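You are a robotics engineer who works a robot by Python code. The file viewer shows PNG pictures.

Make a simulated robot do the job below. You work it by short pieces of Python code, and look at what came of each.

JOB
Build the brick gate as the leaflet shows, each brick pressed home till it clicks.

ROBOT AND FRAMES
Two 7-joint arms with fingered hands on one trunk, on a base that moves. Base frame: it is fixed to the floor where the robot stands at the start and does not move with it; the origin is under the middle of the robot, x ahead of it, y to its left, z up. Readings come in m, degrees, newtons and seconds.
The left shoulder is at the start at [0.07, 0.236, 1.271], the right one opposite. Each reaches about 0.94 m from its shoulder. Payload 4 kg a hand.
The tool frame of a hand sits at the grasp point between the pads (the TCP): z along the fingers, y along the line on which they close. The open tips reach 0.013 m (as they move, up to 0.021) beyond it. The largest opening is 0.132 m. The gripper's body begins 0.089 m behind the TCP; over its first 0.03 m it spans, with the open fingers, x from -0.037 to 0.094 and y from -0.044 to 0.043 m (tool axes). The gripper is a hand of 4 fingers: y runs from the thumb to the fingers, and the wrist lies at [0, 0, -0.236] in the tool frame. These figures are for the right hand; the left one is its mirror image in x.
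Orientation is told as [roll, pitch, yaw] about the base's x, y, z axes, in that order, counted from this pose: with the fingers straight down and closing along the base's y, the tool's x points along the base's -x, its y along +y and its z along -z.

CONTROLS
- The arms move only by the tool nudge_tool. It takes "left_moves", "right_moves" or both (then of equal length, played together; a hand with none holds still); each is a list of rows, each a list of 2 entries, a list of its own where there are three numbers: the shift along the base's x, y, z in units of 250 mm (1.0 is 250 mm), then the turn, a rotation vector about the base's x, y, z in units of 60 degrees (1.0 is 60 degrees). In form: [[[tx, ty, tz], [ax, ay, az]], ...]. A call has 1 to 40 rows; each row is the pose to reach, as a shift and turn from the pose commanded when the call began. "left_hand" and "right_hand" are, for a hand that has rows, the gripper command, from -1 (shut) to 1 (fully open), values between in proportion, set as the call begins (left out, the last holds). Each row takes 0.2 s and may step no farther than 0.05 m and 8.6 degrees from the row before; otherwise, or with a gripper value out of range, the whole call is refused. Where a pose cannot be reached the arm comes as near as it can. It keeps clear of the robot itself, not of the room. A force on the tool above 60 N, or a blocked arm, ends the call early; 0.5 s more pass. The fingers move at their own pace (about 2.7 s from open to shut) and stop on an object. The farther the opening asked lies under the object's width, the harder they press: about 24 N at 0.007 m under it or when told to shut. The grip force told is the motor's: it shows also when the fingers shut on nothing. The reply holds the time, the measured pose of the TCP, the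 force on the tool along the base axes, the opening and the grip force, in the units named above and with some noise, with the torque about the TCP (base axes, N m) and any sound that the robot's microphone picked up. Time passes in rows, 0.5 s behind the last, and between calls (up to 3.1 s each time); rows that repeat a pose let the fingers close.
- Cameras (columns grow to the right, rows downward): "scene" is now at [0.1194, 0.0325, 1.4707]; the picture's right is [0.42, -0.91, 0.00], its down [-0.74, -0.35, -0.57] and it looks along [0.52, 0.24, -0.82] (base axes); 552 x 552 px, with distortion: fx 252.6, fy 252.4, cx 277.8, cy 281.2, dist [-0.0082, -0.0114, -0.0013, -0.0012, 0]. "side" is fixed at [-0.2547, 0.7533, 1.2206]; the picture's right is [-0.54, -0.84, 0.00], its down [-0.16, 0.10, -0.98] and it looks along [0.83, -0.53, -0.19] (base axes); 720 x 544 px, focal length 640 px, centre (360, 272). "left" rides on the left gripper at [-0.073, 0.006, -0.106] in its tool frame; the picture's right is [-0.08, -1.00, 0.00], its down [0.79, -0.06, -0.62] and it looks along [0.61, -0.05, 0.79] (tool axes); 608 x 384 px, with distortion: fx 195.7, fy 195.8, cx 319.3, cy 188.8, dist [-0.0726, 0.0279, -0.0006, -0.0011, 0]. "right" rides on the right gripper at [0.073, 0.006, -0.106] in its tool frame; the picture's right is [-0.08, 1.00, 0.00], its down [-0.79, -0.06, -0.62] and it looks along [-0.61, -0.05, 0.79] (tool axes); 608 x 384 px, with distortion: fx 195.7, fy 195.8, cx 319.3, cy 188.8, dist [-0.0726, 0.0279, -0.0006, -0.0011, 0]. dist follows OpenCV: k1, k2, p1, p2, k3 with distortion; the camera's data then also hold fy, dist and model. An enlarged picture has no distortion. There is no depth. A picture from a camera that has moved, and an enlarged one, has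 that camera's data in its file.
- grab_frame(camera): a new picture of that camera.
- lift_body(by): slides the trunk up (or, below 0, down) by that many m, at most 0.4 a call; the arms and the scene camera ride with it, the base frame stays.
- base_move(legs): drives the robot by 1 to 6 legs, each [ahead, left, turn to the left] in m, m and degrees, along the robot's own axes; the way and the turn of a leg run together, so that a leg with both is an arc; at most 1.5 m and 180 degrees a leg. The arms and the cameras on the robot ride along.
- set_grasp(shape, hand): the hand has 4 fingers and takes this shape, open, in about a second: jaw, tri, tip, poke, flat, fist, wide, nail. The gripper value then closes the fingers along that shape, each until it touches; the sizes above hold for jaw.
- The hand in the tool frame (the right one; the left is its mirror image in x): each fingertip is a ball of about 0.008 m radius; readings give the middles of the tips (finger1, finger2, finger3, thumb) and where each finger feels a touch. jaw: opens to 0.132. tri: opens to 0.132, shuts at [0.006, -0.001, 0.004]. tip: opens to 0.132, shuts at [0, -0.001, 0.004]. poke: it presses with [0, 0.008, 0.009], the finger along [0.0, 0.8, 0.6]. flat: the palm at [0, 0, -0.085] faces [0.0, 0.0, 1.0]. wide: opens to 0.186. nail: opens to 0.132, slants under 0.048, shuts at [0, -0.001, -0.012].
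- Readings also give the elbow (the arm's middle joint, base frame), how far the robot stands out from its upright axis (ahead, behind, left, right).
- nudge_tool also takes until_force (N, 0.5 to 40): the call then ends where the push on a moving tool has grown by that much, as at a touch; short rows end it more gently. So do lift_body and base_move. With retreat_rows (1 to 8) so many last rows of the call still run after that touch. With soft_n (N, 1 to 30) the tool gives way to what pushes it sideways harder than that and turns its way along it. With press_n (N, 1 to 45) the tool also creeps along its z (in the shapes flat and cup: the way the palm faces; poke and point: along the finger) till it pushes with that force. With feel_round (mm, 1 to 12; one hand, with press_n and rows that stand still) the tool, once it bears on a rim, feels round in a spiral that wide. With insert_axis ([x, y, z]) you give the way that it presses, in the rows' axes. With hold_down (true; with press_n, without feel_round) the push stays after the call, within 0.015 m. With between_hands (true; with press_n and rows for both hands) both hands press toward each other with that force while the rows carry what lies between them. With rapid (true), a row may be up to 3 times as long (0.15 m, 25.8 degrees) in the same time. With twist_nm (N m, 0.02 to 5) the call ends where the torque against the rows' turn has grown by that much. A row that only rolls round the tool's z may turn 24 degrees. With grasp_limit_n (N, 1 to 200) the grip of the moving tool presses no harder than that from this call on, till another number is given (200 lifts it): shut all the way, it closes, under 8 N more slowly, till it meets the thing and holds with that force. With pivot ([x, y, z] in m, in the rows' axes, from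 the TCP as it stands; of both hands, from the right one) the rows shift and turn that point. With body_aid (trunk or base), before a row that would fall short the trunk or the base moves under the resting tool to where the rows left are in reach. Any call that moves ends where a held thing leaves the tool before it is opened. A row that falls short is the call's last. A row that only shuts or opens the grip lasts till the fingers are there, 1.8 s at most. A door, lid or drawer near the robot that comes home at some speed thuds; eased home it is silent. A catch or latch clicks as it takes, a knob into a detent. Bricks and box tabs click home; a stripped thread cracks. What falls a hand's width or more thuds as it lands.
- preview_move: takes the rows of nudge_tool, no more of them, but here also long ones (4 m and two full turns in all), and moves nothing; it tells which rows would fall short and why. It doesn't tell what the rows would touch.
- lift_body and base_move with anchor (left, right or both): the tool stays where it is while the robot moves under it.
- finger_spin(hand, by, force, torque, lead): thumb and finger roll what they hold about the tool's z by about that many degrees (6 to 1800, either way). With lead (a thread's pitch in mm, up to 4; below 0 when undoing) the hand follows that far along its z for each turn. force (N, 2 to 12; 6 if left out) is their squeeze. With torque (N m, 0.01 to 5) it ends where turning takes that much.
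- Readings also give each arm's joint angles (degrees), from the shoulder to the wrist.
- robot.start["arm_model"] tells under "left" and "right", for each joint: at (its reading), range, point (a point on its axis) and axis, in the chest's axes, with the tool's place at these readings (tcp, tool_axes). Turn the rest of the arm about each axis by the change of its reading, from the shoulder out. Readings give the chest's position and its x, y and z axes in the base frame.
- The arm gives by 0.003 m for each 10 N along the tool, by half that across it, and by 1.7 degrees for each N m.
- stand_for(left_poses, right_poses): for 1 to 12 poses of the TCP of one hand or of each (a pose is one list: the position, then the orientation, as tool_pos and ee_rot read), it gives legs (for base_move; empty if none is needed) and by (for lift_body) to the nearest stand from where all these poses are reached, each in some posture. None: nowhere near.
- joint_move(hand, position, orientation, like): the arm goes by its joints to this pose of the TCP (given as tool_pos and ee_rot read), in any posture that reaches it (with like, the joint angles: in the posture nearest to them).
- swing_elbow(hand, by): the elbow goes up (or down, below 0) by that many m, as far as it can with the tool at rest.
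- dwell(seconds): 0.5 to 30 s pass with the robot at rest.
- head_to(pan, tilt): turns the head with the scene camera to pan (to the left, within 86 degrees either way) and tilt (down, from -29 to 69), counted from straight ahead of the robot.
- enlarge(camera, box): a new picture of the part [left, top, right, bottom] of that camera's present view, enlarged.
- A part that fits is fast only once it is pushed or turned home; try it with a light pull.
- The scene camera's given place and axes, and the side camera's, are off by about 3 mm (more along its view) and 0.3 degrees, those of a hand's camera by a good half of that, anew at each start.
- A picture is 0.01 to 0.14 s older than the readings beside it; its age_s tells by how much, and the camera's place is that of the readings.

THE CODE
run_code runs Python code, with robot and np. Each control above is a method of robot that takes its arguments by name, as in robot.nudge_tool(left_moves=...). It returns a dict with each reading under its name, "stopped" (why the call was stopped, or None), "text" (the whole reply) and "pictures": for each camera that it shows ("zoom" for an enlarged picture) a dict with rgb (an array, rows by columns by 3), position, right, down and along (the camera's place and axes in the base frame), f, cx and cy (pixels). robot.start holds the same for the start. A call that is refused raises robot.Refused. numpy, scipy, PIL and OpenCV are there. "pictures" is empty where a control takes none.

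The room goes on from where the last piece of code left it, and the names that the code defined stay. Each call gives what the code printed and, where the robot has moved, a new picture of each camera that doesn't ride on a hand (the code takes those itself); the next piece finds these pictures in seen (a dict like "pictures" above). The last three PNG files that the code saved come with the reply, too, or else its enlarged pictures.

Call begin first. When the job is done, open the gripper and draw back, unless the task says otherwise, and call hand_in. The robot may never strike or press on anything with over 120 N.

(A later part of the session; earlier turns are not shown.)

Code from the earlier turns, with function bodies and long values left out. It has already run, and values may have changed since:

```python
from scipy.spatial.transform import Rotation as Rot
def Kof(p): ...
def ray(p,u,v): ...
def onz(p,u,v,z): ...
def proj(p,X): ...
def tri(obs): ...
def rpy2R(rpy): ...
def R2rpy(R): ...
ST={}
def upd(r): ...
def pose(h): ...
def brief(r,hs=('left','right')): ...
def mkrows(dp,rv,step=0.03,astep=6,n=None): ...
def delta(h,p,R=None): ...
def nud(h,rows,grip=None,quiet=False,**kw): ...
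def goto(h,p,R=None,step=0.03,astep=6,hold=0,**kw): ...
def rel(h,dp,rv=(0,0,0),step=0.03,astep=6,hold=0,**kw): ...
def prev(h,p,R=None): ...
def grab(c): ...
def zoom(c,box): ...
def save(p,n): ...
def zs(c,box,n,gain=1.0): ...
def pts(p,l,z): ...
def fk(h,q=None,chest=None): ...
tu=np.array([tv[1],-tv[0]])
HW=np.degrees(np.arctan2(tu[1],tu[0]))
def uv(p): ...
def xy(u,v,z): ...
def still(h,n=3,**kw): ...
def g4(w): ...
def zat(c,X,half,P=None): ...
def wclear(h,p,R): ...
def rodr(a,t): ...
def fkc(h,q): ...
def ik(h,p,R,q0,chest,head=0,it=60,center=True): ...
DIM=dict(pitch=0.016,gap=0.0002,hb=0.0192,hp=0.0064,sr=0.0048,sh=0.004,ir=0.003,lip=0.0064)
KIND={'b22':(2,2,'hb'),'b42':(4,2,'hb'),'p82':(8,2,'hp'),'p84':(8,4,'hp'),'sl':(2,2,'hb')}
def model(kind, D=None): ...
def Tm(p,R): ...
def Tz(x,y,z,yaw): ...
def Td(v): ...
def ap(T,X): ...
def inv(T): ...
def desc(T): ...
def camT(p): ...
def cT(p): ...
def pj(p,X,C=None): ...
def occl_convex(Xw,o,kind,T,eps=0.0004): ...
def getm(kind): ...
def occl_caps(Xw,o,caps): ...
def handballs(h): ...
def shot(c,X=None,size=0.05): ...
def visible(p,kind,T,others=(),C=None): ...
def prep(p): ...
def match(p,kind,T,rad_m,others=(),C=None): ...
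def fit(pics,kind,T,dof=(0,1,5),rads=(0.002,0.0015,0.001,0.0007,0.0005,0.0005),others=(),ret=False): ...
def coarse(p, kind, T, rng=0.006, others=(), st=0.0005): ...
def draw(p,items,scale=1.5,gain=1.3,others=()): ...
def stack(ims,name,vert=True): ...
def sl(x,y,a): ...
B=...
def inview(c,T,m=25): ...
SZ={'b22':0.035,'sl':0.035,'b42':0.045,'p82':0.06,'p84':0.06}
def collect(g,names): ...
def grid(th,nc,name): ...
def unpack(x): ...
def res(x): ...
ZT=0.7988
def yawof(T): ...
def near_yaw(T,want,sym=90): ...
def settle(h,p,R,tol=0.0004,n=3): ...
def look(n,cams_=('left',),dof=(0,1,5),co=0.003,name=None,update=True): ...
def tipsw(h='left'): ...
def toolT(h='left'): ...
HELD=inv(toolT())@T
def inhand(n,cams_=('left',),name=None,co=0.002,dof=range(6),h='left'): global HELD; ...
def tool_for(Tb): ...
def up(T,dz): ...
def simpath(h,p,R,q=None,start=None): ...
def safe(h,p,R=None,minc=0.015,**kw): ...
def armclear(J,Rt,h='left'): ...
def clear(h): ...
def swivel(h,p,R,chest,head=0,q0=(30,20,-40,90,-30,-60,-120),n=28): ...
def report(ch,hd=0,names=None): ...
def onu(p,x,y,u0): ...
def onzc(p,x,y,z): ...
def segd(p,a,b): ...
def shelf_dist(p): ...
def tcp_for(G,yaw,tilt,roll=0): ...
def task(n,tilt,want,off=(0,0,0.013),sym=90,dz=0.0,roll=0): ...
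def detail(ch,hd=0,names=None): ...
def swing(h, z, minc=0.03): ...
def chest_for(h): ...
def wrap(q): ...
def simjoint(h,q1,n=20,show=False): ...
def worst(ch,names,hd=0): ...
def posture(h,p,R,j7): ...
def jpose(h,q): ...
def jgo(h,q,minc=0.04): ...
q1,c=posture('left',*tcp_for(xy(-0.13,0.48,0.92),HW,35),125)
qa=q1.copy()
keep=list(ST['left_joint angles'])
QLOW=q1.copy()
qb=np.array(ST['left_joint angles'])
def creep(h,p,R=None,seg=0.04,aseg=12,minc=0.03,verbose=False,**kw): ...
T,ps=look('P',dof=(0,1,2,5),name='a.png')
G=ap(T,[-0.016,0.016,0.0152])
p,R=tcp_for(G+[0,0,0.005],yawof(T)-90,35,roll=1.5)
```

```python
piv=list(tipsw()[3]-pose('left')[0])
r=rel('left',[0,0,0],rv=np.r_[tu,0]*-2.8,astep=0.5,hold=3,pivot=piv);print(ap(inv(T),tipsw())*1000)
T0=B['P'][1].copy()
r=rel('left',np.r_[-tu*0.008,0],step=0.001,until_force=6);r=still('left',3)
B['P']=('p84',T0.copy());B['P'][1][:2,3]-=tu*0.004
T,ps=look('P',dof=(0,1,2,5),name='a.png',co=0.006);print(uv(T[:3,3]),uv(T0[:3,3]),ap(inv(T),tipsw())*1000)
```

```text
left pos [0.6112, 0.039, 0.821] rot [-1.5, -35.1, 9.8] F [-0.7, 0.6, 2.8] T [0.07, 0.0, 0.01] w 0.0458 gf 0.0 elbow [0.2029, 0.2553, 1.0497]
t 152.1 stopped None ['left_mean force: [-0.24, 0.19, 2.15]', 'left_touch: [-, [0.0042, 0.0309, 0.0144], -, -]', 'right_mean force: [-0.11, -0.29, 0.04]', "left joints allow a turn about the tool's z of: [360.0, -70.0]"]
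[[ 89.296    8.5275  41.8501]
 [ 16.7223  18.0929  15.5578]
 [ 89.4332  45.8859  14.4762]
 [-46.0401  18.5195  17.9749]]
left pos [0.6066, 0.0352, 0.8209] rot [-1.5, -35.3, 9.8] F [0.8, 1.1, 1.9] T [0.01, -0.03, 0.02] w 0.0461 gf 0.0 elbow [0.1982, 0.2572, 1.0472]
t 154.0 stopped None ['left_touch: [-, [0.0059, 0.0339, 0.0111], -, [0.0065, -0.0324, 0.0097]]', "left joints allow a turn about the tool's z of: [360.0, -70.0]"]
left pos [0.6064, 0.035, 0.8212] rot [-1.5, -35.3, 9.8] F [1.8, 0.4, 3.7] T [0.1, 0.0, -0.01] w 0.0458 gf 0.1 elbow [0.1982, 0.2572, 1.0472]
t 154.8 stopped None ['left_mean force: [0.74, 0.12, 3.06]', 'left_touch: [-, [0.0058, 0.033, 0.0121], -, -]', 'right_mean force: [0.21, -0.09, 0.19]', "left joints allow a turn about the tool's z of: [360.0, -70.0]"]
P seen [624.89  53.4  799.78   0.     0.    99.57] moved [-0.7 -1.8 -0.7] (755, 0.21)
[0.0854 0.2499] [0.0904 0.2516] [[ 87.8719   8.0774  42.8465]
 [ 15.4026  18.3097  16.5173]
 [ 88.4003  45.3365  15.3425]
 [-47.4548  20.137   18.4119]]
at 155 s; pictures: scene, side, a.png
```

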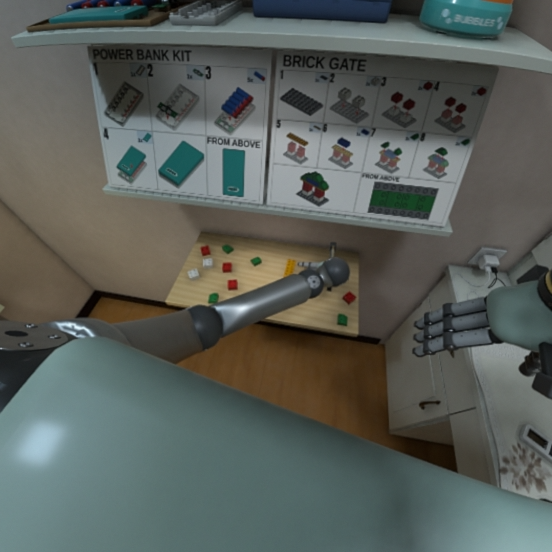

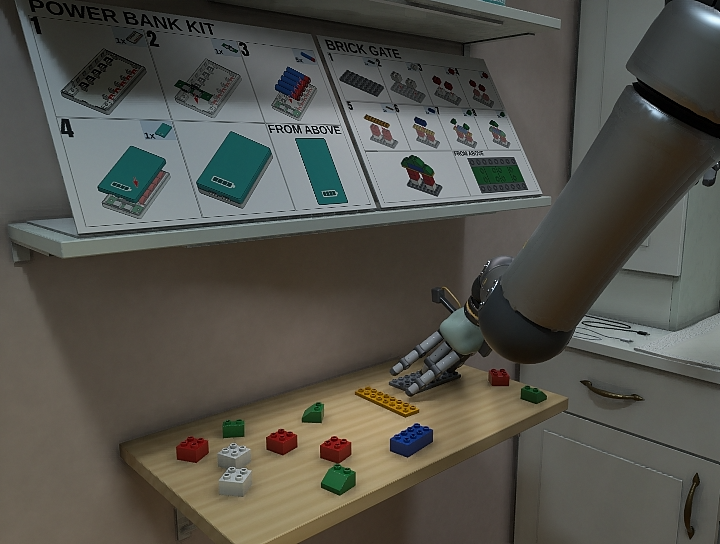

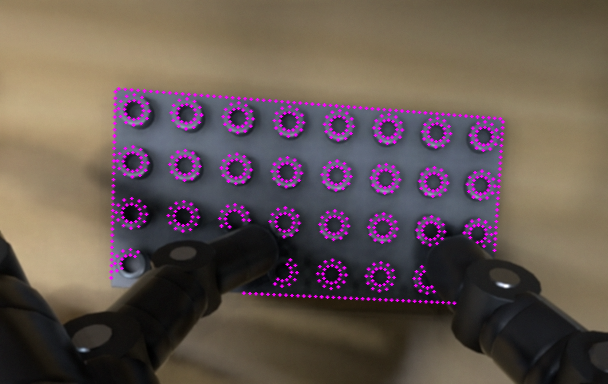

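```python
def mf(r,h='left'): return np.array(r.get(h+'_mean force',r[h+'_force']))
def drag(n,way,fz=3.0,seg=0.018,turn=None):
    global HELD
    k,T=B[n];HELD=inv(toolT())@T;f=fz
    for tgt in way:
        for it in range(20):
            c=(toolT()@HELD)[:3,3];d=xy(tgt[0],tgt[1],0)[:2]-c[:2];L=np.linalg.norm(d)
            if L<0.002:break
            d=d*min(1,seg/L);dz=float(np.clip((f-fz)*0.0002,-0.0007,0.0007))
            dy=0 if turn is None else float(np.clip((turn-yawof(toolT()@HELD)+180)%360-180,-6,6))
            rows=mkrows(np.r_[d,dz],[0,0,dy],step=0.004,astep=1.5);rows+=[rows[-1]]*3
            r=nud('left',rows,quiet=True,pivot=[float(a) for a in np.r_[c[:2]-pose('left')[0][:2],0]]);F=mf(r);f=F[2]
            T=toolT()@HELD;T=Tz(T[0,3],T[1,3],T[2,3],yawof(T));p=shot('left',T[:3,3]+[0,0,.008],SZ[k]);T=coarse(p,k,T,0.003,st=0.001)
            T,q=fit([p],k,T,dof=(0,1,2,5),rads=(0.0015,0.001,0.0007,0.0005));B[n]=(k,T);HELD=inv(p['tool']['left'])@T
            print(uv(T[:3,3]).round(4),'yaw %.1f z %.4f'%(yawof(T),T[2,3]),'F',F,'tips',(ap(inv(T),tipsw())[[1,3]]*1000).round(1).tolist(),q,clear('left')['arm'])
            if r['stopped'] or 'leant' in r['text'] or np.linalg.norm(F)>9 or clear('left')['arm']<0.03: raise RuntimeError('drag')
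    save(draw(p,[(k,T)],1),'a.png')
piv=list(tipsw()[1]-pose('left')[0])
r=rel('left',[0,0,0],rv=np.r_[tu,0]*0.6,astep=0.5,hold=3,pivot=piv)
drag('P',[(0.03,0.256),(-0.045,0.275)],turn=HW+90)
```

```text
left pos [0.6064, 0.0356, 0.821] rot [-0.7, -35.1, 9.2] F [0.5, -0.3, 4.3] T [0.09, 0.01, 0.02] w 0.0464 gf 0.1 elbow [0.2016, 0.2567, 1.0518]
t 156.3 stopped None ['left_mean force: [0.02, -0.52, 4.79]', 'left_touch: [-, [0.005, 0.0308, 0.014], -, [0.0062, -0.0326, 0.0098]]', 'right_mean force: [-0.17, 0.06, 0.18]', "left joints allow a turn about the tool's z of: [360.0, -70.0]"]
[0.068  0.2533] yaw 98.7 z 0.8007 F [0.99 0.03 3.97] tips [[17.0, 18.5, 16.4], [-47.4, 19.6, 18.4]] (748, 0.23) 0.081
[0.0504 0.2549] yaw 98.9 z 0.7995 F [ 0.76 -0.14  3.15] tips [[16.6, 19.7, 16.5], [-47.8, 21.1, 18.6]] (770, 0.26) 0.095
[0.0342 0.2548] yaw 99.0 z 0.7995 F [0.54 0.36 3.22] tips [[17.5, 21.0, 17.0], [-45.4, 22.5, 18.8]] (766, 0.27) 0.109
[0.0271 0.2579] yaw 99.0 z 0.7989 F [ 0.74 -0.31  3.2 ] tips [[16.1, 19.2, 18.8], [-47.8, 20.1, 20.6]] (755, 0.26) 0.111
[0.0272 0.2575] yaw 99.1 z 0.7994 F [-0.8   0.15  3.24] tips [[16.1, 16.6, 17.4], [-47.8, 18.3, 18.9]] (740, 0.28) 0.11
[0.0277 0.2551] yaw 99.1 z 0.8008 F [-2.21  1.09  5.37] tips [[15.6, 14.2, 15.4], [-48.4, 15.6, 16.9]] (728, 0.29) 0.109
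[0.0296 0.2555] yaw 99.3 z 0.7997 F [-0.98  0.22  3.05] tips [[14.1, 14.0, 16.6], [-48.3, 16.0, 18.4]] (719, 0.28) 0.107
[0.0173 0.2579] yaw 97.5 z 0.7991 F [ 0.6  -0.72  2.35] tips [[18.0, 18.9, 18.5], [-45.3, 19.8, 19.5]] (750, 0.27) 0.113
[0.0017 0.2641] yaw 98.5 z 0.7991 F [1.59 0.54 3.97] tips [[15.9, 19.0, 16.7], [-47.4, 19.9, 19.6]] (751, 0.29) 0.116
[-0.0172  0.2674] yaw 99.1 z 0.8003 F [1.58 0.22 3.26] tips [[17.2, 20.0, 16.2], [-45.2, 20.7, 18.4]] (746, 0.3) 0.122
[-0.0328  0.2736] yaw 99.0 z 0.8009 F [1.49 0.4  4.  ] tips [[15.7, 18.9, 14.7], [-47.6, 20.1, 17.3]] (757, 0.32) 0.128
[-0.0457  0.2721] yaw 98.6 z 0.8000 F [1.08 0.28 3.31] tips [[19.8, 19.6, 16.9], [-43.9, 21.3, 19.7]] (746, 0.3) 0.132
[-0.0474  0.2758] yaw 98.5 z 0.7994 F [-0.02 -0.15  0.45] tips [[17.8, 16.8, 17.6], [-46.6, 18.2, 20.1]] (734, 0.3) 0.132
[-0.0467  0.2759] yaw 98.5 z 0.7997 F [-0.66  0.12  2.64] tips [[17.0, 16.8, 17.0], [-47.4, 17.7, 19.3]] (748, 0.3) 0.131
at 176 s; pictures: scene, side, a.png
```

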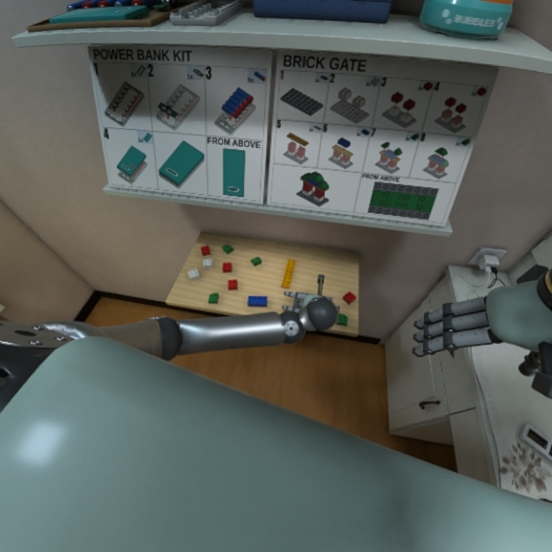

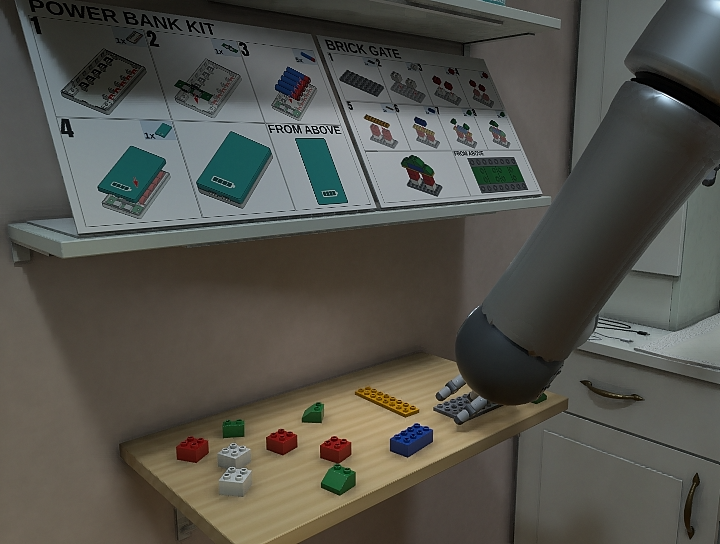

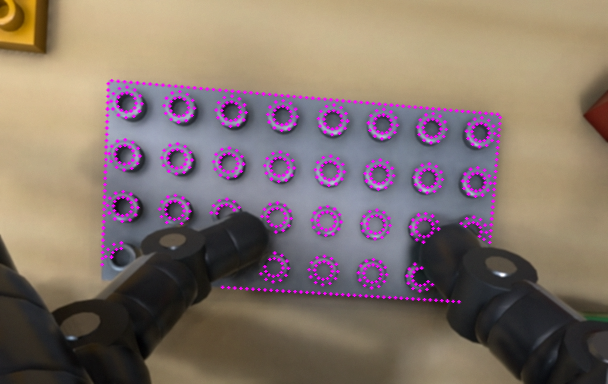

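```python
drag('P',[(-0.087,0.315)],turn=HW+90)
r=rel('left',[0,0,0.004],step=0.001,quiet=True);r=rel('left',[0,0,0.03],step=0.006,hold=1)
T,ps=look('P',dof=(0,1,2,5),name='a.png');print(uv(T[:3,3]))
```

```text
[-0.057   0.2877] yaw 98.5 z 0.8006 F [-0.12 -0.32  0.39] tips [[18.0, 19.7, 16.3], [-47.0, 20.1, 18.3]] (745, 0.31) 0.139
[-0.0719  0.298 ] yaw 98.8 z 0.8005 F [ 0.25 -0.53  2.99] tips [[19.0, 16.7, 16.4], [-44.1, 17.1, 19.1]] (723, 0.29) 0.145
[-0.0828  0.3125] yaw 99.1 z 0.7991 F [ 1.49 -1.17  4.74] tips [[18.0, 18.1, 17.8], [-45.8, 18.7, 20.1]] (755, 0.28) 0.152
[-0.0856  0.3157] yaw 99.0 z 0.7993 F [ 1.76 -0.9   4.6 ] tips [[17.8, 17.9, 18.7], [-46.0, 19.2, 20.7]] (752, 0.29) 0.154
left pos [0.4267, 0.0747, 0.8548] rot [-0.9, -35.1, 9.7] F [0.6, -0.7, -0.3] T [0.01, 0.0, 0.02] w 0.047 gf 0.0 elbow [0.1496, 0.3833, 1.0522]
t 185.2 stopped None ["left joints allow a turn about the tool's z of: [360.0, -80.0]"]
P seen [444.5   95.05 800.38   0.     0.    99.  ] moved [-1.2  3.   1.1] (750, 0.34)
[-0.0864  0.3188]
at 185 s; pictures: scene, side, a.png
```

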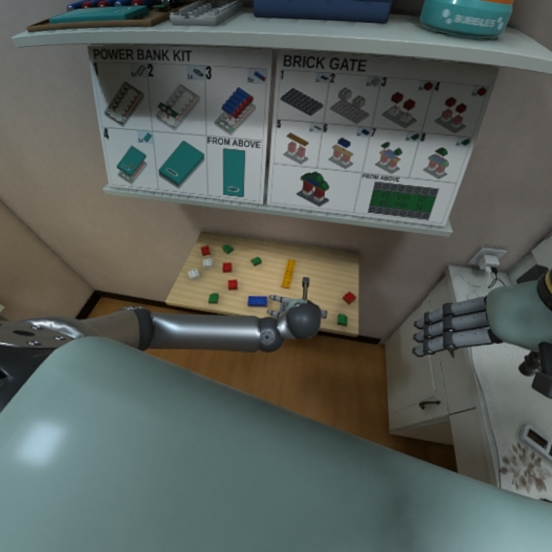

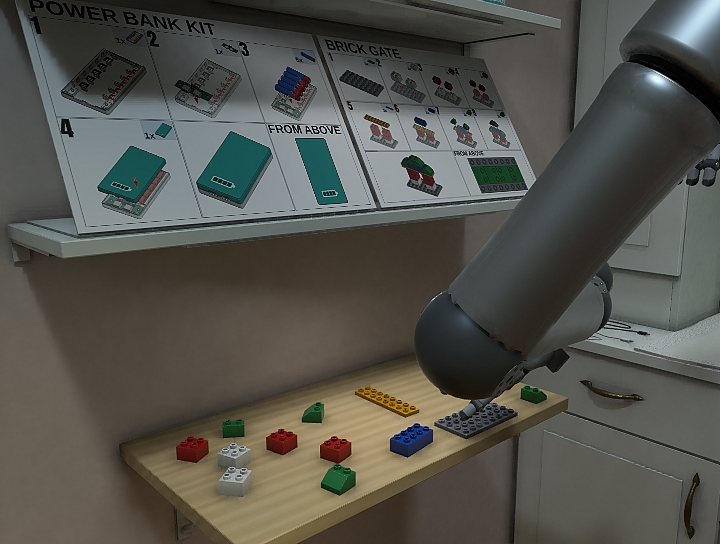

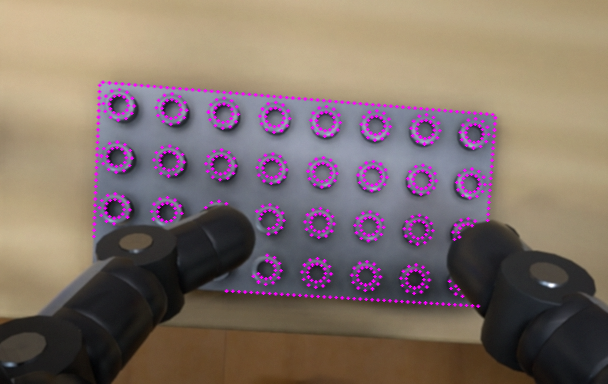

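```python
def goff(n,h): return [-0.003,0,h] if B[n][0]=='sl' else [0,0,h]
def near_things(n,p,R,tips=None,extra=()):
    # least gap between the fingertips and the other parts
    tips=np.array([[-.023,.103,-.012],[.023,.103,-.012],[-.023,.08,.003],[.023,.08,.003],[0,.033,.005],[0,-.035,.004],[0,.05,-.012],[0,-.047,-.018]]) if tips is None else tips
    rr=[.009,.009,.009,.009,.009,.011,.012,.013];out=(9,None)
    for m,(k,T) in B.items():
        if m==n:continue
        nx,ny,hk=KIND[k];X=ap(inv(T),p+tips@R.T);H=DIM[hk]+DIM['sh']
        d=np.linalg.norm(np.maximum(0,np.c_[np.abs(X[:,0])-nx*.008,np.abs(X[:,1])-ny*.008,np.maximum(X[:,2]-H,-X[:,2])]),axis=1)-rr
        if d.min()<out[0]:out=(round(d.min(),4),m,int(d.argmin()))
    return out
def pick(n,want,tilt=0,roll=0,h=0.014,force=8,sym=None,hover=0.028,w=0.048,lift=0.03,dyaw=0,off=None,go=True):
    global HELD
    k,T=B[n];sym=sym or (90 if k=='b22' else 180);off=off or goff(n,h)
    def gp(T,dz=0): return tcp_for(ap(T,off)+[0,0,dz],near_yaw(T,want,sym)+dyaw,tilt,roll)
    nt=near_things(n,*gp(T));print('room at the grasp',nt)
    if nt[0]<0.003:raise RuntimeError('no room')
    if go: creep('left',*gp(T,hover),grip=g4(w))
    still('left',2,quiet=True)
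    T,ps=look(n,dof=(0,1,2,5),co=0.005)
    r=goto('left',*gp(T,0.006),step=0.005,until_force=4,quiet=True)
    if r['stopped']:raise RuntimeError('touch on the way down')
    for i in range(3):
        still('left',1,quiet=True);T,ps=look(n,dof=(0,1,2,5),co=0.002)
        dp,rv=delta('left',*gp(T))
        if np.linalg.norm(dp)<0.0009 and np.linalg.norm(rv)<1:break
        r=goto('left',*gp(T),step=0.002,until_force=4,quiet=True)
        if r['stopped']:raise RuntimeError('touch on the way down')
    print('tips',(ap(inv(T),tipsw())*1000).round(1).tolist())
    HELD=inv(toolT())@T
    r=still('left',2,grip=g4(0.018),grasp_limit_n=force,quiet=True)
    for i in range(4):
        r=still('left',3,quiet=True)
        if r['left_gripper_force']>0.7*min(force,20):break
    brief(r,('left',))
    if not 0.025<r['left_gripper_width']<0.034:raise RuntimeError('grip')
    if lift:
        r=rel('left',[0,0,lift],step=0.005,hold=1,quiet=True)
        if r['stopped']:raise RuntimeError(r['stopped'])
        return inhand(n,name='hand.png')
def put(n,u,v,yaw,carry=0.03,w=0.046,rise=0.035,via=()):
    Tb=Tz(*xy(u,v,ZT+0.001),yaw)
    nt=near_things(n,*tool_for(Tb));print('room at the put',nt)
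    if nt[0]<0.003:raise RuntimeError('no room')
    for (u_,v_,y_) in via: creep('left',*tool_for(Tz(*xy(u_,v_,ZT+carry),y_)))
    creep('left',*tool_for(up(Tb,carry)))
    goto('left',*tool_for(up(Tb,0.006)),step=0.006,until_force=4,quiet=True)
    r=rel('left',[0,0,-0.012],step=0.001,until_force=2.5,quiet=True)
    if not r['stopped']:raise RuntimeError('no table felt')
    T=toolT()@HELD;print('down at',desc(T))
    still('left',2,grip=g4(w),quiet=True);still('left',2,quiet=True)
    B[n]=(B[n][0],Tz(T[0,3],T[1,3],T[2,3],yawof(T)))
    r=rel('left',[0,0,rise],step=0.006,hold=1,quiet=True)
    T,ps=look(n,dof=(0,1,2,5),co=0.004,name='put.png');print('uv',uv(T[:3,3]))
creep('left',*tcp_for(xy(-0.07,0.45,0.875),20,30,6),seg=0.06)
creep('left',*tcp_for(xy(-0.04,0.68,0.87),40,30,6),seg=0.06,verbose=True)
T,ps=pick('W2',40,tilt=30,roll=6)
```

```text
at [0.4388, 0.2297, 0.8779] [7.2, -29.9, 16.7] q [10.8, 34.2, -45.1, 116.7, 26.2, -93.1, 131.1] least clearance 0.079
   [4.5, 34.6, -35.0, 116.9, 29.0, -91.4, 125.2] [0.0507, 0.4182, 1.0416] 0.073
   [-1.4, 31.8, -23.3, 115.6, 30.9, -89.3, 118.0] [0.0211, 0.4094, 1.0329] 0.074
   [-4.0, 27.9, -12.4, 112.9, 31.1, -87.7, 111.3] [0.0092, 0.3909, 1.022] 0.068
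   [-4.2, 23.0, -1.2, 108.7, 29.9, -85.3, 105.0] [0.0116, 0.3733, 1.0108] 0.068
at [0.4342, 0.4597, 0.8708] [6.8, -29.7, 36.6] q [-4.2, 23.0, -1.2, 108.7, 29.9, -85.3, 105.0] least clearance 0.068
room at the grasp (np.float64(0.0072), 'W1', 5)
at [0.452, 0.4899, 0.8441] [7.0, -29.6, 43.2] q [0.5, 22.1, -0.9, 98.7, 31.2, -82.0, 107.3] least clearance 0.066
W2 seen [453.98 491.67 800.46   0.     0.    46.46] moved [0.8 0.7 1.7] (160, 0.26)
W2 seen [453.45 490.64 801.22   0.     0.    46.44] moved [-0.5 -1.   0.8] (159, 0.22)
W2 seen [452.62 490.83 799.79   0.     0.    46.47] moved [-0.8  0.2 -1.4] (159, 0.24)
W2 seen [452.71 491.35 799.73   0.     0.    46.46] moved [ 0.1  0.5 -0.1] (158, 0.23)
tips [[12.8, 99.4, 51.4], [0.5, 31.0, 17.6], [-26.6, 102.7, 27.3], [0.2, -33.4, 12.6]]
left pos [0.4519, 0.4894, 0.8178] rot [6.8, -30.2, 42.6] F [1.0, -0.1, 5.6] T [-0.06, -0.13, 0.04] w 0.0284 gf 8.0 elbow [0.03, 0.3609, 1.009]
t 202.0 stopped None ['left_mean force: [1.51, -0.85, 4.76]', 'left_touch: [-, [-0.0002, 0.0161, 0.0037], -, [0.0034, -0.021, 0.0078]]', 'right_mean force: [0.07, 0.59, -0.11]', "left joints allow a turn about the tool's z of: [360.0, -130.0]"]
W2 world [451.36 491.24 827.47   0.21   0.48  45.59] in hand [ -6.84  -2.28 -16.24  -6.42  30.43  -0.59] (154, 0.3)
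at 204 s; pictures: scene, side, hand.png
```

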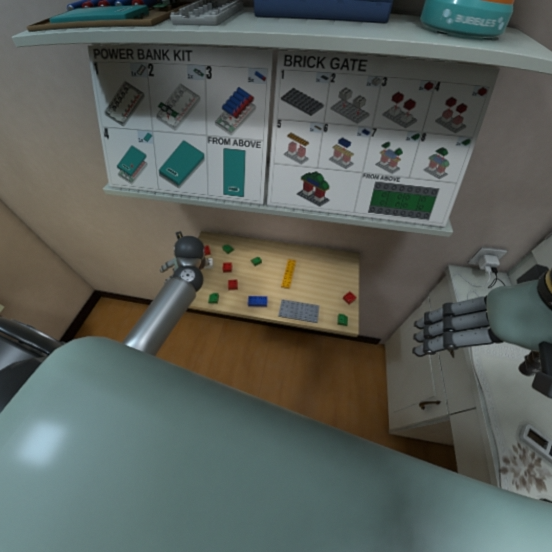

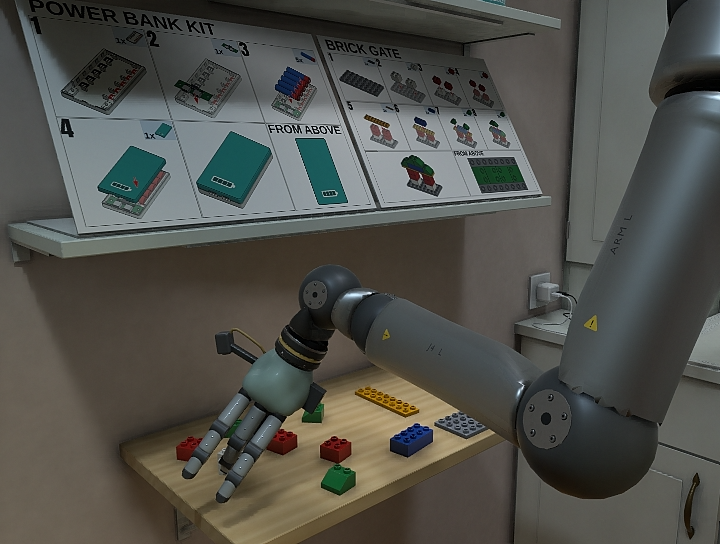

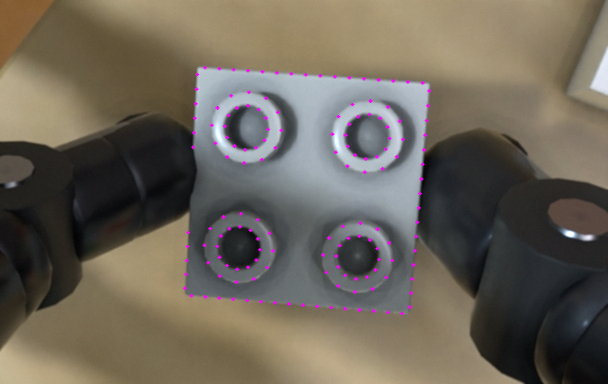

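```python
put('W2',-0.093,0.732,52)
T,ps=pick('W1',30,tilt=30,roll=4,h=0.0155)
put('W1',-0.093,0.670,52)
```

```text
room at the put (np.float64(0.0521), 'G2', 7)
at [0.3744, 0.5001, 0.8489] [7.1, -30.1, 48.6] q [-11.6, 26.8, -0.4, 109.7, 36.1, -84.8, 113.0] least clearance 0.098
left pos [0.3715, 0.5012, 0.8178] rot [7.1, -30.1, 49.2] F [0.3, -0.5, 0.5] T [0.03, 0.0, 0.02] w 0.0297 gf 4.3 elbow [-0.0341, 0.3732, 1.0188]
t 208.6 stopped stopped in row 6 (left hand): the force on the tool changed by as much as was asked; the commanded pose now lies on the row's line, as far along as the tool got ['left_touch: [-, [0.0, 0.0151, 0.0038], -, [0.0011, -0.0172, 0.0047]]', "left joints allow a turn about the tool's z of: [360.0, -130.0]", "stopped in row 6 (left hand): the force on the tool changed by as much as was asked; the commanded pose now lies on the row's line, as far along as the tool got"]
down at [373.2  502.78 800.19   0.02   0.19  52.29]
W2 seen [372.51 505.08 800.26   0.     0.    52.42] moved [-0.7  2.3  0.1] (160, 0.2)
uv [-0.0945  0.735 ]
room at the grasp (np.float64(-0.0018), 'R2', 7)
Traceback (most recent call last):
  File "code48", line 3, in <module>
    T,ps=pick('W1',30,tilt=30,roll=4,h=0.0155)
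         ~~~~^^^^^^^^^^^^^^^^^^^^^^^^^^^^^^^^^
  File "code47", line 18, in pick
    if nt[0]<0.003:raise RuntimeError('no room')
                   ^^^^^^^^^^^^^^^^^^^^^^^^^^^^^
RuntimeError: no room
at 213 s; pictures: scene, side, put.png
```

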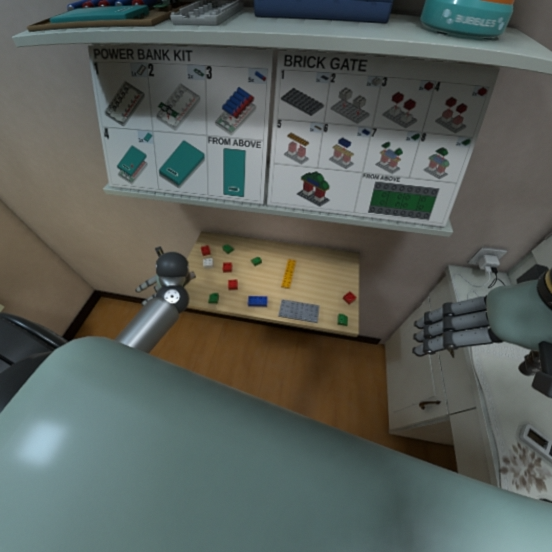

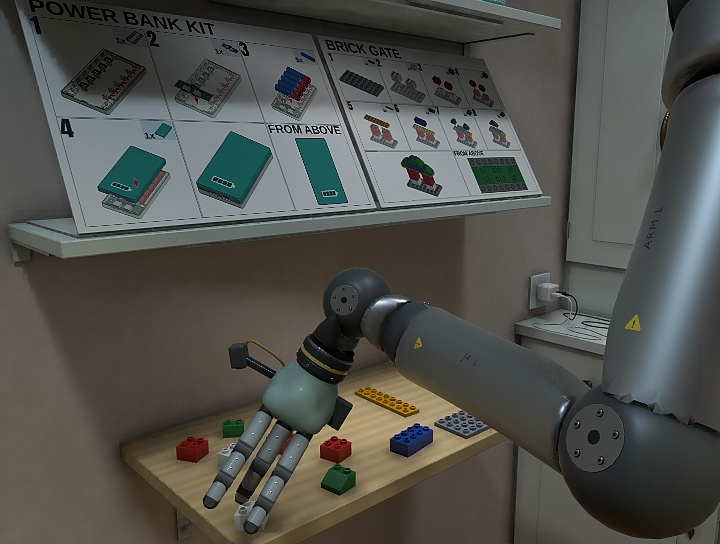

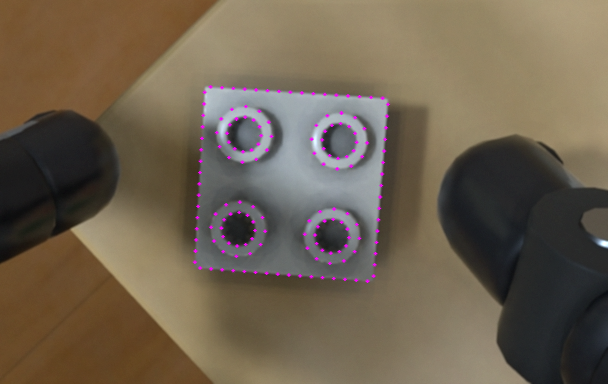

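```python
def near_things(n,p,R,w=0.045):
    f=w/2+0.008;t=-(w/2+0.010)
    tips=np.array([[-.023,.103,-.012],[.023,.103,-.012],[-.023,.08,.003],[.023,.08,.003],[0,f,.005],[0,t,.004],[0,f+.019,-.011],[0,t-.007,-.016],[0,t-.026,-.045]])
    rr=[.009,.009,.009,.009,.009,.011,.012,.012,.013];out=(9,None)
    for m,(k,T) in B.items():
        if m==n:continue
        nx,ny,hk=KIND[k];X=ap(inv(T),p+tips@R.T);H=DIM[hk]+DIM['sh']
        d=np.linalg.norm(np.maximum(0,np.c_[np.abs(X[:,0])-nx*.008,np.abs(X[:,1])-ny*.008,np.maximum(X[:,2]-H,-X[:,2])]),axis=1)-rr
        if d.min()<out[0]:out=(round(d.min(),4),m,int(d.argmin()))
    return out
T,ps=pick('W1',30,tilt=30,roll=4,h=0.0155,w=0.045)
put('W1',-0.093,0.670,52)
```

```text
room at the grasp (np.float64(0.0049), 'R2', 7)
at [0.5145, 0.469, 0.8449] [4.8, -29.9, 25.4] q [7.1, 9.3, 13.2, 93.9, 13.9, -74.1, 89.8] least clearance 0.041
W1 seen [515.77 469.45 800.79   0.     0.    28.23] moved [-0.3  1.4  2. ] (153, 0.34)
W1 seen [515.55 468.94 801.15   0.     0.    28.22] moved [-0.2 -0.5  0.4] (153, 0.33)
W1 seen [516.06 468.02 799.39   0.     0.    28.24] moved [ 0.5 -0.9 -1.8] (155, 0.33)
W1 seen [516.73 468.63 801.29   0.     0.    28.13] moved [0.7 0.6 1.9] (154, 0.33)
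tips [[14.2, 101.1, 46.4], [2.8, 34.0, 15.6], [-26.1, 104.7, 23.1], [1.3, -29.6, 12.8]]
left pos [0.5158, 0.4705, 0.8189] rot [4.9, -30.1, 25.8] F [-0.3, 0.3, -0.4] T [0.02, 0.02, -0.02] w 0.0297 gf 7.6 elbow [0.0725, 0.2983, 0.9975]
t 224.3 stopped None ['left_mean force: [0.17, -0.01, -0.09]', 'left_touch: [-, [0.0001, 0.0148, 0.0041], -, [-0.0002, -0.0156, 0.0031]]', 'right_mean force: [-0.02, 0.07, -0.19]', "left joints allow a turn about the tool's z of: [360.0, -100.0]"]
W1 world [514.64 469.35 829.87   1.54  -1.16  28.41] in hand [ -9.79  -1.44 -16.61  -2.62  29.13   0.14] (143, 0.6)
room at the put (np.float64(0.0069), 'G2', 7)
at [0.3818, 0.4404, 0.8502] [2.8, -29.1, 50.5] q [-9.8, 29.8, -11.2, 113.1, 44.5, -87.5, 116.4] least clearance 0.06
left pos [0.3849, 0.4417, 0.8189] rot [2.9, -29.0, 50.4] F [0.0, -0.1, 0.0] T [0.03, -0.01, 0.02] w 0.0299 gf 8.0 elbow [-0.0235, 0.3731, 1.0141]
t 233.3 stopped stopped in row 10 (left hand): the force on the tool changed by as much as was asked; the commanded pose now lies on the row's line, as far along as the tool got ['left_touch: [-, [-0.0002, 0.0157, 0.004], -, [0.0005, -0.0157, 0.0028]]', "left joints allow a turn about the tool's z of: [360.0, -120.0]", "stopped in row 10 (left hand): the force on the tool changed by as much as was asked; the commanded pose now lies on the row's line, as far along as the tool got"]
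down at [385.06 440.95 799.58  -0.16   0.1   51.94]
W1 seen [383.79 442.28 801.38   0.     0.    51.22] moved [-1.3  1.3  1.8] (158, 0.24)
uv [-0.093   0.6712]
at 238 s; pictures: scene, side, hand.png, put.png
```

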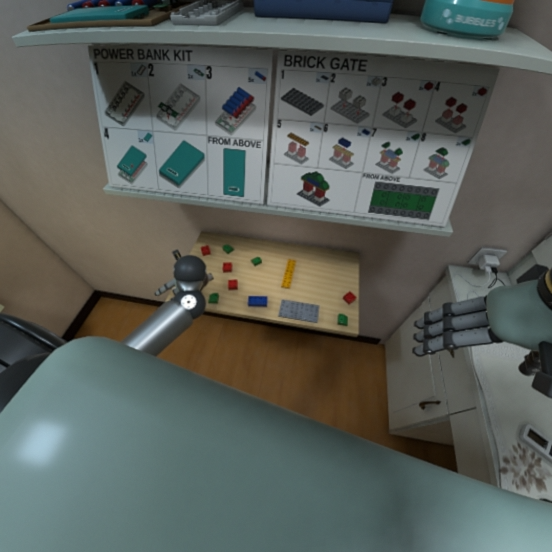

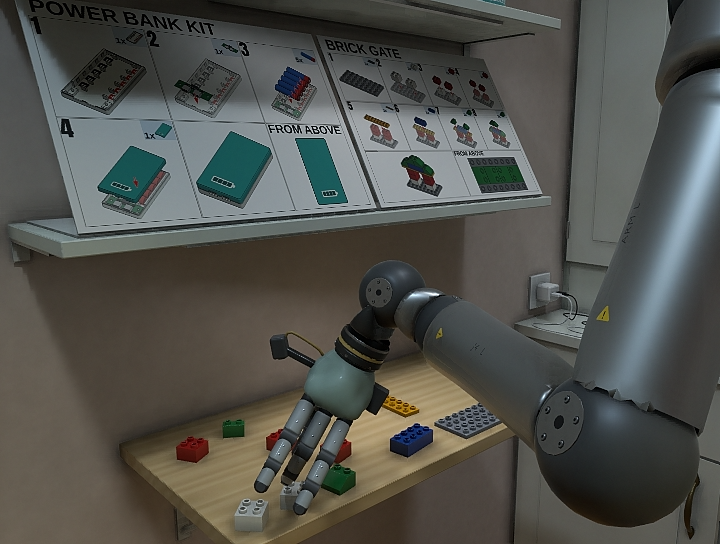

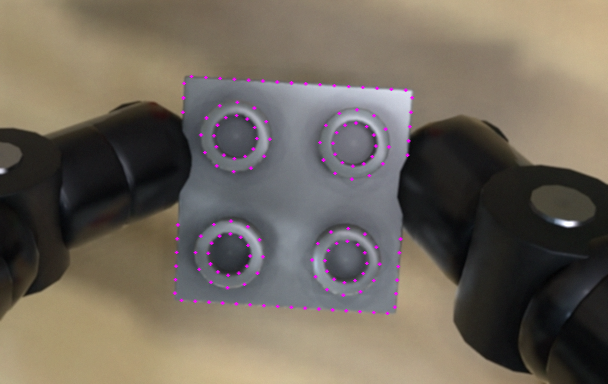

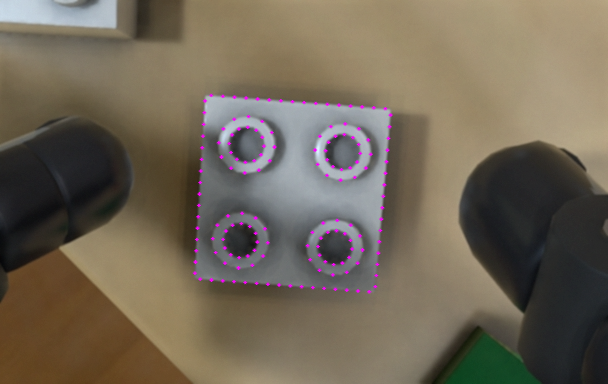

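```python
T,ps=pick('R2',25,tilt=30,roll=4,h=0.0155,w=0.045)
for v_,y_ in((0.545,52),(0.54,60),(0.54,70),(0.535,60)):print(v_,y_,near_things('R2',*tool_for(Tz(*xy(-0.095,v_,ZT),y_))))
```

```text
room at the grasp (np.float64(0.0394), 'R3', 8)
at [0.5206, 0.3924, 0.8456] [4.7, -29.7, 20.5] q [5.8, 9.4, 2.4, 97.2, 20.0, -75.8, 90.1] least clearance 0.047
R2 seen [522.59 395.28 799.67   0.     0.    22.64] moved [-0.7  2.   0.9] (160, 0.58)
R2 seen [522.61 393.78 798.89   0.     0.    22.64] moved [ 0.  -1.5 -0.8] (160, 0.63)
R2 seen [523.48 393.14 798.81   0.     0.    22.52] moved [ 0.9 -0.6 -0.1] (160, 0.6)
R2 seen [523.7  393.04 798.9    0.     0.    22.55] moved [ 0.2 -0.1  0.1] (160, 0.72)
tips [[11.2, 103.0, 47.6], [1.1, 31.6, 16.3], [-28.2, 104.4, 23.9], [-0.6, -29.4, 12.0]]
left pos [0.5213, 0.394, 0.8169] rot [4.7, -29.9, 20.4] F [-0.6, -0.5, -0.7] T [0.0, -0.02, -0.02] w 0.0292 gf 8.6 elbow [0.0639, 0.2866, 0.9964]
t 248.7 stopped None ['left_mean force: [0.09, 0.0, -0.17]', 'left_touch: [-, [-0.0001, 0.0157, 0.0044], -, [0.0002, -0.0155, 0.0033]]', 'right_mean force: [-0.09, -0.04, -0.04]', "left joints allow a turn about the tool's z of: [360.0, -70.0]"]
R2 world [521.53 394.7  830.24   1.1    3.74  22.88] in hand [ -8.04  -0.88 -16.54  -3.06  33.72  -0.16] (151, 0.55)
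0.545 52 (np.float64(0.0054), 'B', 7)
0.54 60 (np.float64(0.0031), 'B', 7)
0.54 70 (np.float64(0.0084), 'B', 7)
0.535 60 (np.float64(-0.0012), 'B', 7)
at 250 s; pictures: scene, side, hand.png
```

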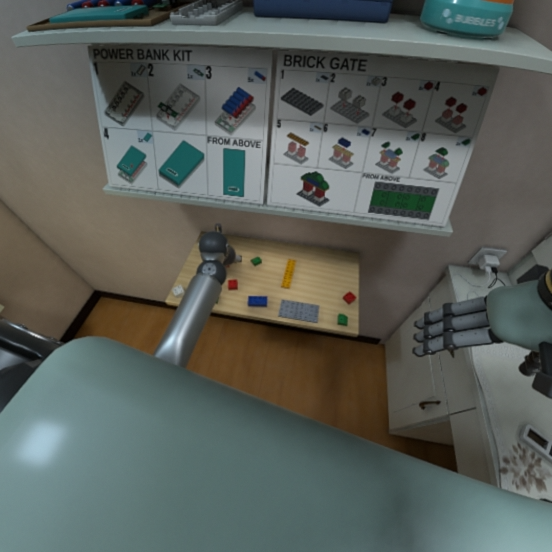

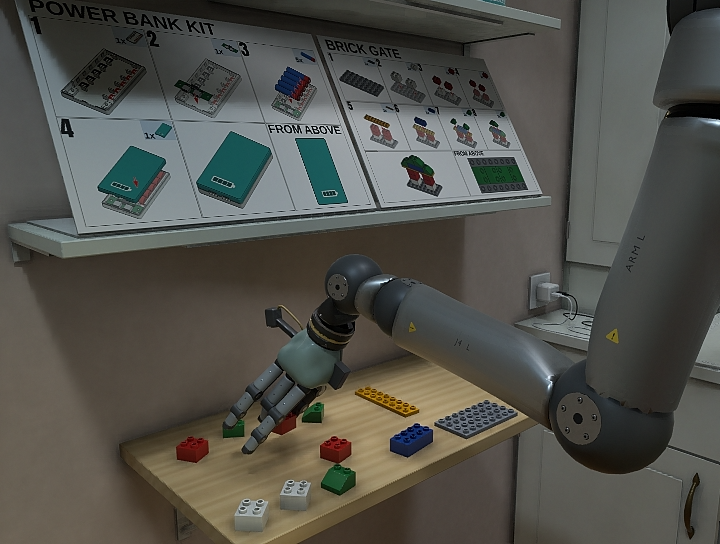

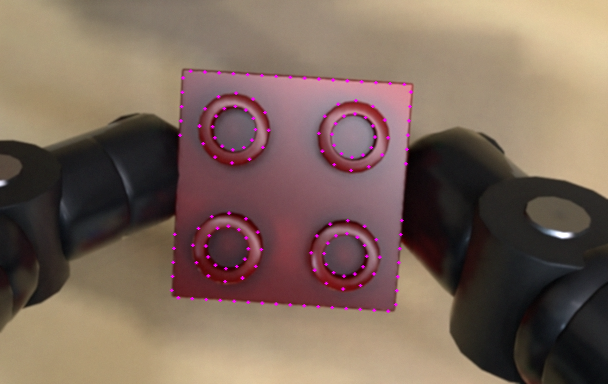

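```python
def level(n):
    global HELD
    T=toolT()@HELD;c=ap(T,[0,0,0.019]);HELD=inv(toolT())@Tz(c[0],c[1],c[2]-0.019,yawof(T))
level('R2')
rel('left',[0,0,0.005],quiet=True)
put('R2',-0.095,0.546,62,carry=0.036,w=0.044)
def to_high():
    creep('left',*tcp_for(xy(-0.13,0.48,0.92),HW,35),seg=0.06)
    jgo('left',QLOW)
    qa=np.array(ST['left_joint angles']);qa[6]=-150;jgo('left',qa)
    jgo('left',QHIGH)
def to_low():
    jgo('left',QHIGH)
    qa=QLOW.copy();qa[6]=-150;jgo('left',qa)
    qb=np.array(ST['left_joint angles']);qb[6]=QLOW[6];jgo('left',qb)
QHIGH=np.array(keep);print(QHIGH)
rel('left',[0,0,0.03],quiet=True)
to_high()
```

```text
room at the put (np.float64(0.0103), 'B', 7)
at [0.3981, 0.3165, 0.8529] [4.6, -30.1, 59.4] q [21.2, 41.8, -60.1, 109.6, 49.5, -107.8, 155.3] least clearance 0.064
left pos [0.4024, 0.3163, 0.8151] rot [4.8, -29.9, 59.6] F [-0.6, 0.1, 0.1] T [0.0, 0.02, 0.03] w 0.029 gf 7.9 elbow [0.1077, 0.4244, 1.0617]
t 258.4 stopped stopped in row 12 (left hand): the force on the tool changed by as much as was asked; the commanded pose now lies on the row's line, as far along as the tool got ['left_touch: [-, [-0.0002, 0.0166, 0.0058], -, [0.0001, -0.0149, 0.0028]]', "left joints allow a turn about the tool's z of: [360.0, -30.0]", "stopped in row 12 (left hand): the force on the tool changed by as much as was asked; the commanded pose now lies on the row's line, as far along as the tool got"]
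down at [403.51 318.59 796.7    0.09  -0.    62.13]
R2 seen [402.6  317.69 799.91   0.     0.    61.19] moved [-0.9 -0.9  3.2] (160, 0.3)
uv [-0.0936  0.5452]
[  83.2   78.9 -117.   138.   -40.3  -54.5 -134.6]
at [0.3742, 0.2481, 0.9256] [0.2, -35.0, 8.8] q [-8.9, 35.1, -34.7, 135.4, 55.9, -82.2, 89.5] least clearance 0.094
joint path clearance 0.103 lowest 0.896
left pos [0.3734, 0.247, 0.9188] rot [0.3, -35.0, 8.9] F [0.6, -0.1, -0.3] T [0.02, -0.01, -0.01] w 0.0432 gf 0.1 elbow [-0.0665, 0.3947, 1.0292]
t 268.8 stopped None []
  asked [-20.  25. -12. 136.   2. -80. 122.] got [-18.5, 28.5, -14.9, 135.6, 3.1, -80.3, 125.8] {'arm': np.float64(0.12)}
joint path clearance 0.114 lowest 0.846
left pos [0.3726, 0.2454, 0.9175] rot [-35.0, -3.6, 94.6] F [-0.4, -0.4, -1.0] T [0.02, -0.01, 0.01] w 0.0432 gf 0.1 elbow [-0.0663, 0.3995, 1.0387]
t 274.9 stopped None []
  asked [ -18.   28.  -15.  136.    3.  -80. -150.] got [-18.7, 29.3, -13.6, 135.8, -3.6, -80.0, -143.2] {'arm': np.float64(0.172)}
joint path clearance 0.097 lowest 0.844
left pos [0.3604, 0.3254, 0.9384] rot [-0.2, -35.5, 9.4] F [0.3, 0.8, 0.4] T [0.0, -0.03, -0.01] w 0.0432 gf 0.1 elbow [0.0869, 0.5729, 1.3023]
t 279.1 stopped None []
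  asked [  83.   79. -117.  138.  -40.  -54. -135.] got [76.0, 79.4, -109.7, 138.2, -40.4, -55.6, -135.5] {'arm': np.float64(0.118)}
at 279 s; pictures: scene, side, put.png
```

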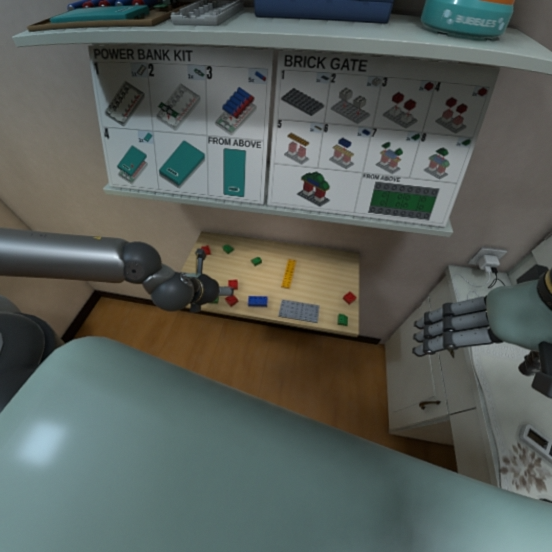

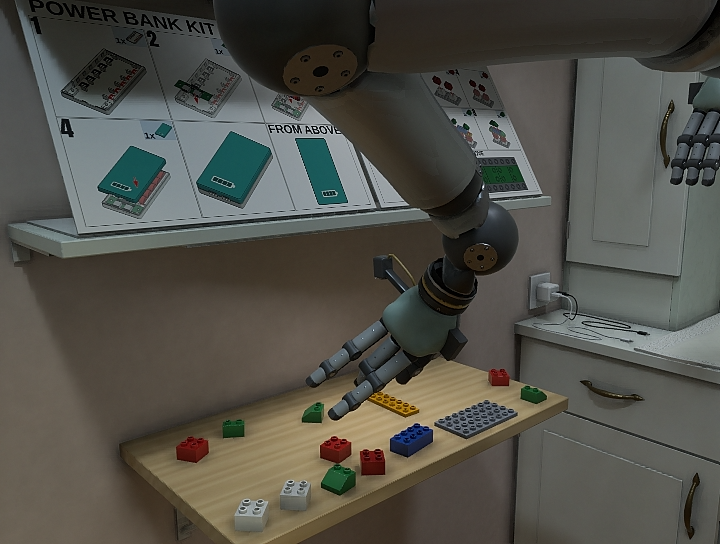

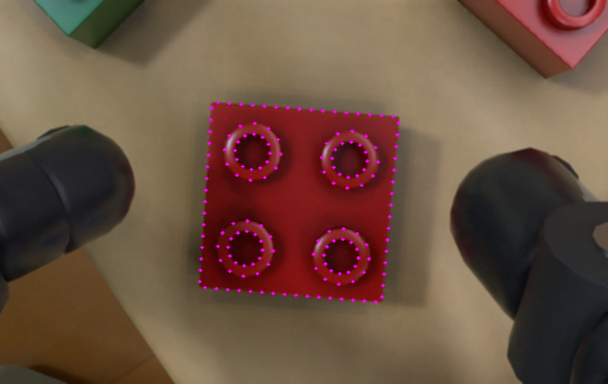

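```python
creep('left',*tcp_for(xy(-0.11,0.66,0.875),51,0),seg=0.05,verbose=True,minc=0.02)
import functools
creep0=creep
def creep(h,p,R=None,seg=0.04,aseg=12,minc=None,verbose=False,**kw):
    if minc is None:minc=0.03 if ST['left_joint angles'][2]>-75 else 0.018
    return creep0(h,p,R,seg,aseg,minc,verbose,**kw)
T,ps=pick('W1',55,tilt=0,roll=-2,h=0.015,w=0.045,force=24)
```

```text
[78.6, 76.8, -108.2, 133.1, -53.1, -47.1, -118.9] [0.1052, 0.5685, 1.3082] 0.1
   [79.9, 75.6, -106.2, 127.4, -59.8, -37.1, -108.9] [0.1118, 0.5638, 1.3121] 0.087
   [80.3, 74.7, -104.9, 120.5, -63.3, -27.0, -104.2] [0.1213, 0.5634, 1.3092] 0.079
   [79.9, 73.2, -104.0, 112.1, -65.7, -18.1, -100.5] [0.1265, 0.5598, 1.3097] 0.082
   [79.0, 71.3, -103.4, 102.8, -67.2, -8.9, -99.3] [0.1384, 0.558, 1.3075] 0.06
at [0.3677, 0.4296, 0.8787] [-0.1, -0.3, 50.5] q [79.0, 71.3, -103.4, 102.8, -67.2, -8.9, -99.3] least clearance 0.06
room at the grasp (np.float64(0.0084), 'W2', 2)
at [0.3822, 0.443, 0.849] [-1.9, 0.3, 51.4] q [75.6, 69.8, -103.9, 95.9, -61.1, -7.0, -103.9] least clearance 0.041
W1 seen [383.07 442.29 799.27   0.     0.    51.35] moved [-0.7  0.  -2.1] (183, 0.31)
W1 seen [382.12 442.86 799.85   0.     0.    51.43] moved [-1.   0.6  0.6] (178, 0.34)
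W1 seen [383.06 441.7  799.63   0.     0.    51.4 ] moved [ 0.9 -1.2 -0.2] (174, 0.36)
W1 seen [383.67 442.35 800.98   0.     0.    51.39] moved [0.6 0.7 1.4] (164, 0.34)
tips [[23.6, 104.1, 27.0], [-0.4, 30.3, 13.3], [-22.3, 102.6, 25.8], [-0.1, -31.5, 16.0]]
left pos [0.3829, 0.4434, 0.8201] rot [-2.1, 0.0, 51.3] F [0.2, -0.1, 0.7] T [-0.01, 0.0, 0.0] w 0.0279 gf 24.3 elbow [0.1513, 0.5466, 1.2849]
t 293.2 stopped None ['left_mean force: [0.21, -0.18, -0.1]', 'left_touch: [-, [-0.0001, 0.0175, 0.0047], -, [-0.0005, -0.0151, 0.0027]]', 'right_mean force: [0.26, -0.18, -0.08]', "left joints allow a turn about the tool's z of: [70.0, -280.0]"]
W1 world [381.14 442.74 831.11  -2.15   0.05  51.48] in hand [ -1.39   1.06 -18.86  -0.05   0.05  -0.02] (160, 0.46)
at 295 s; pictures: scene, side, hand.png
```

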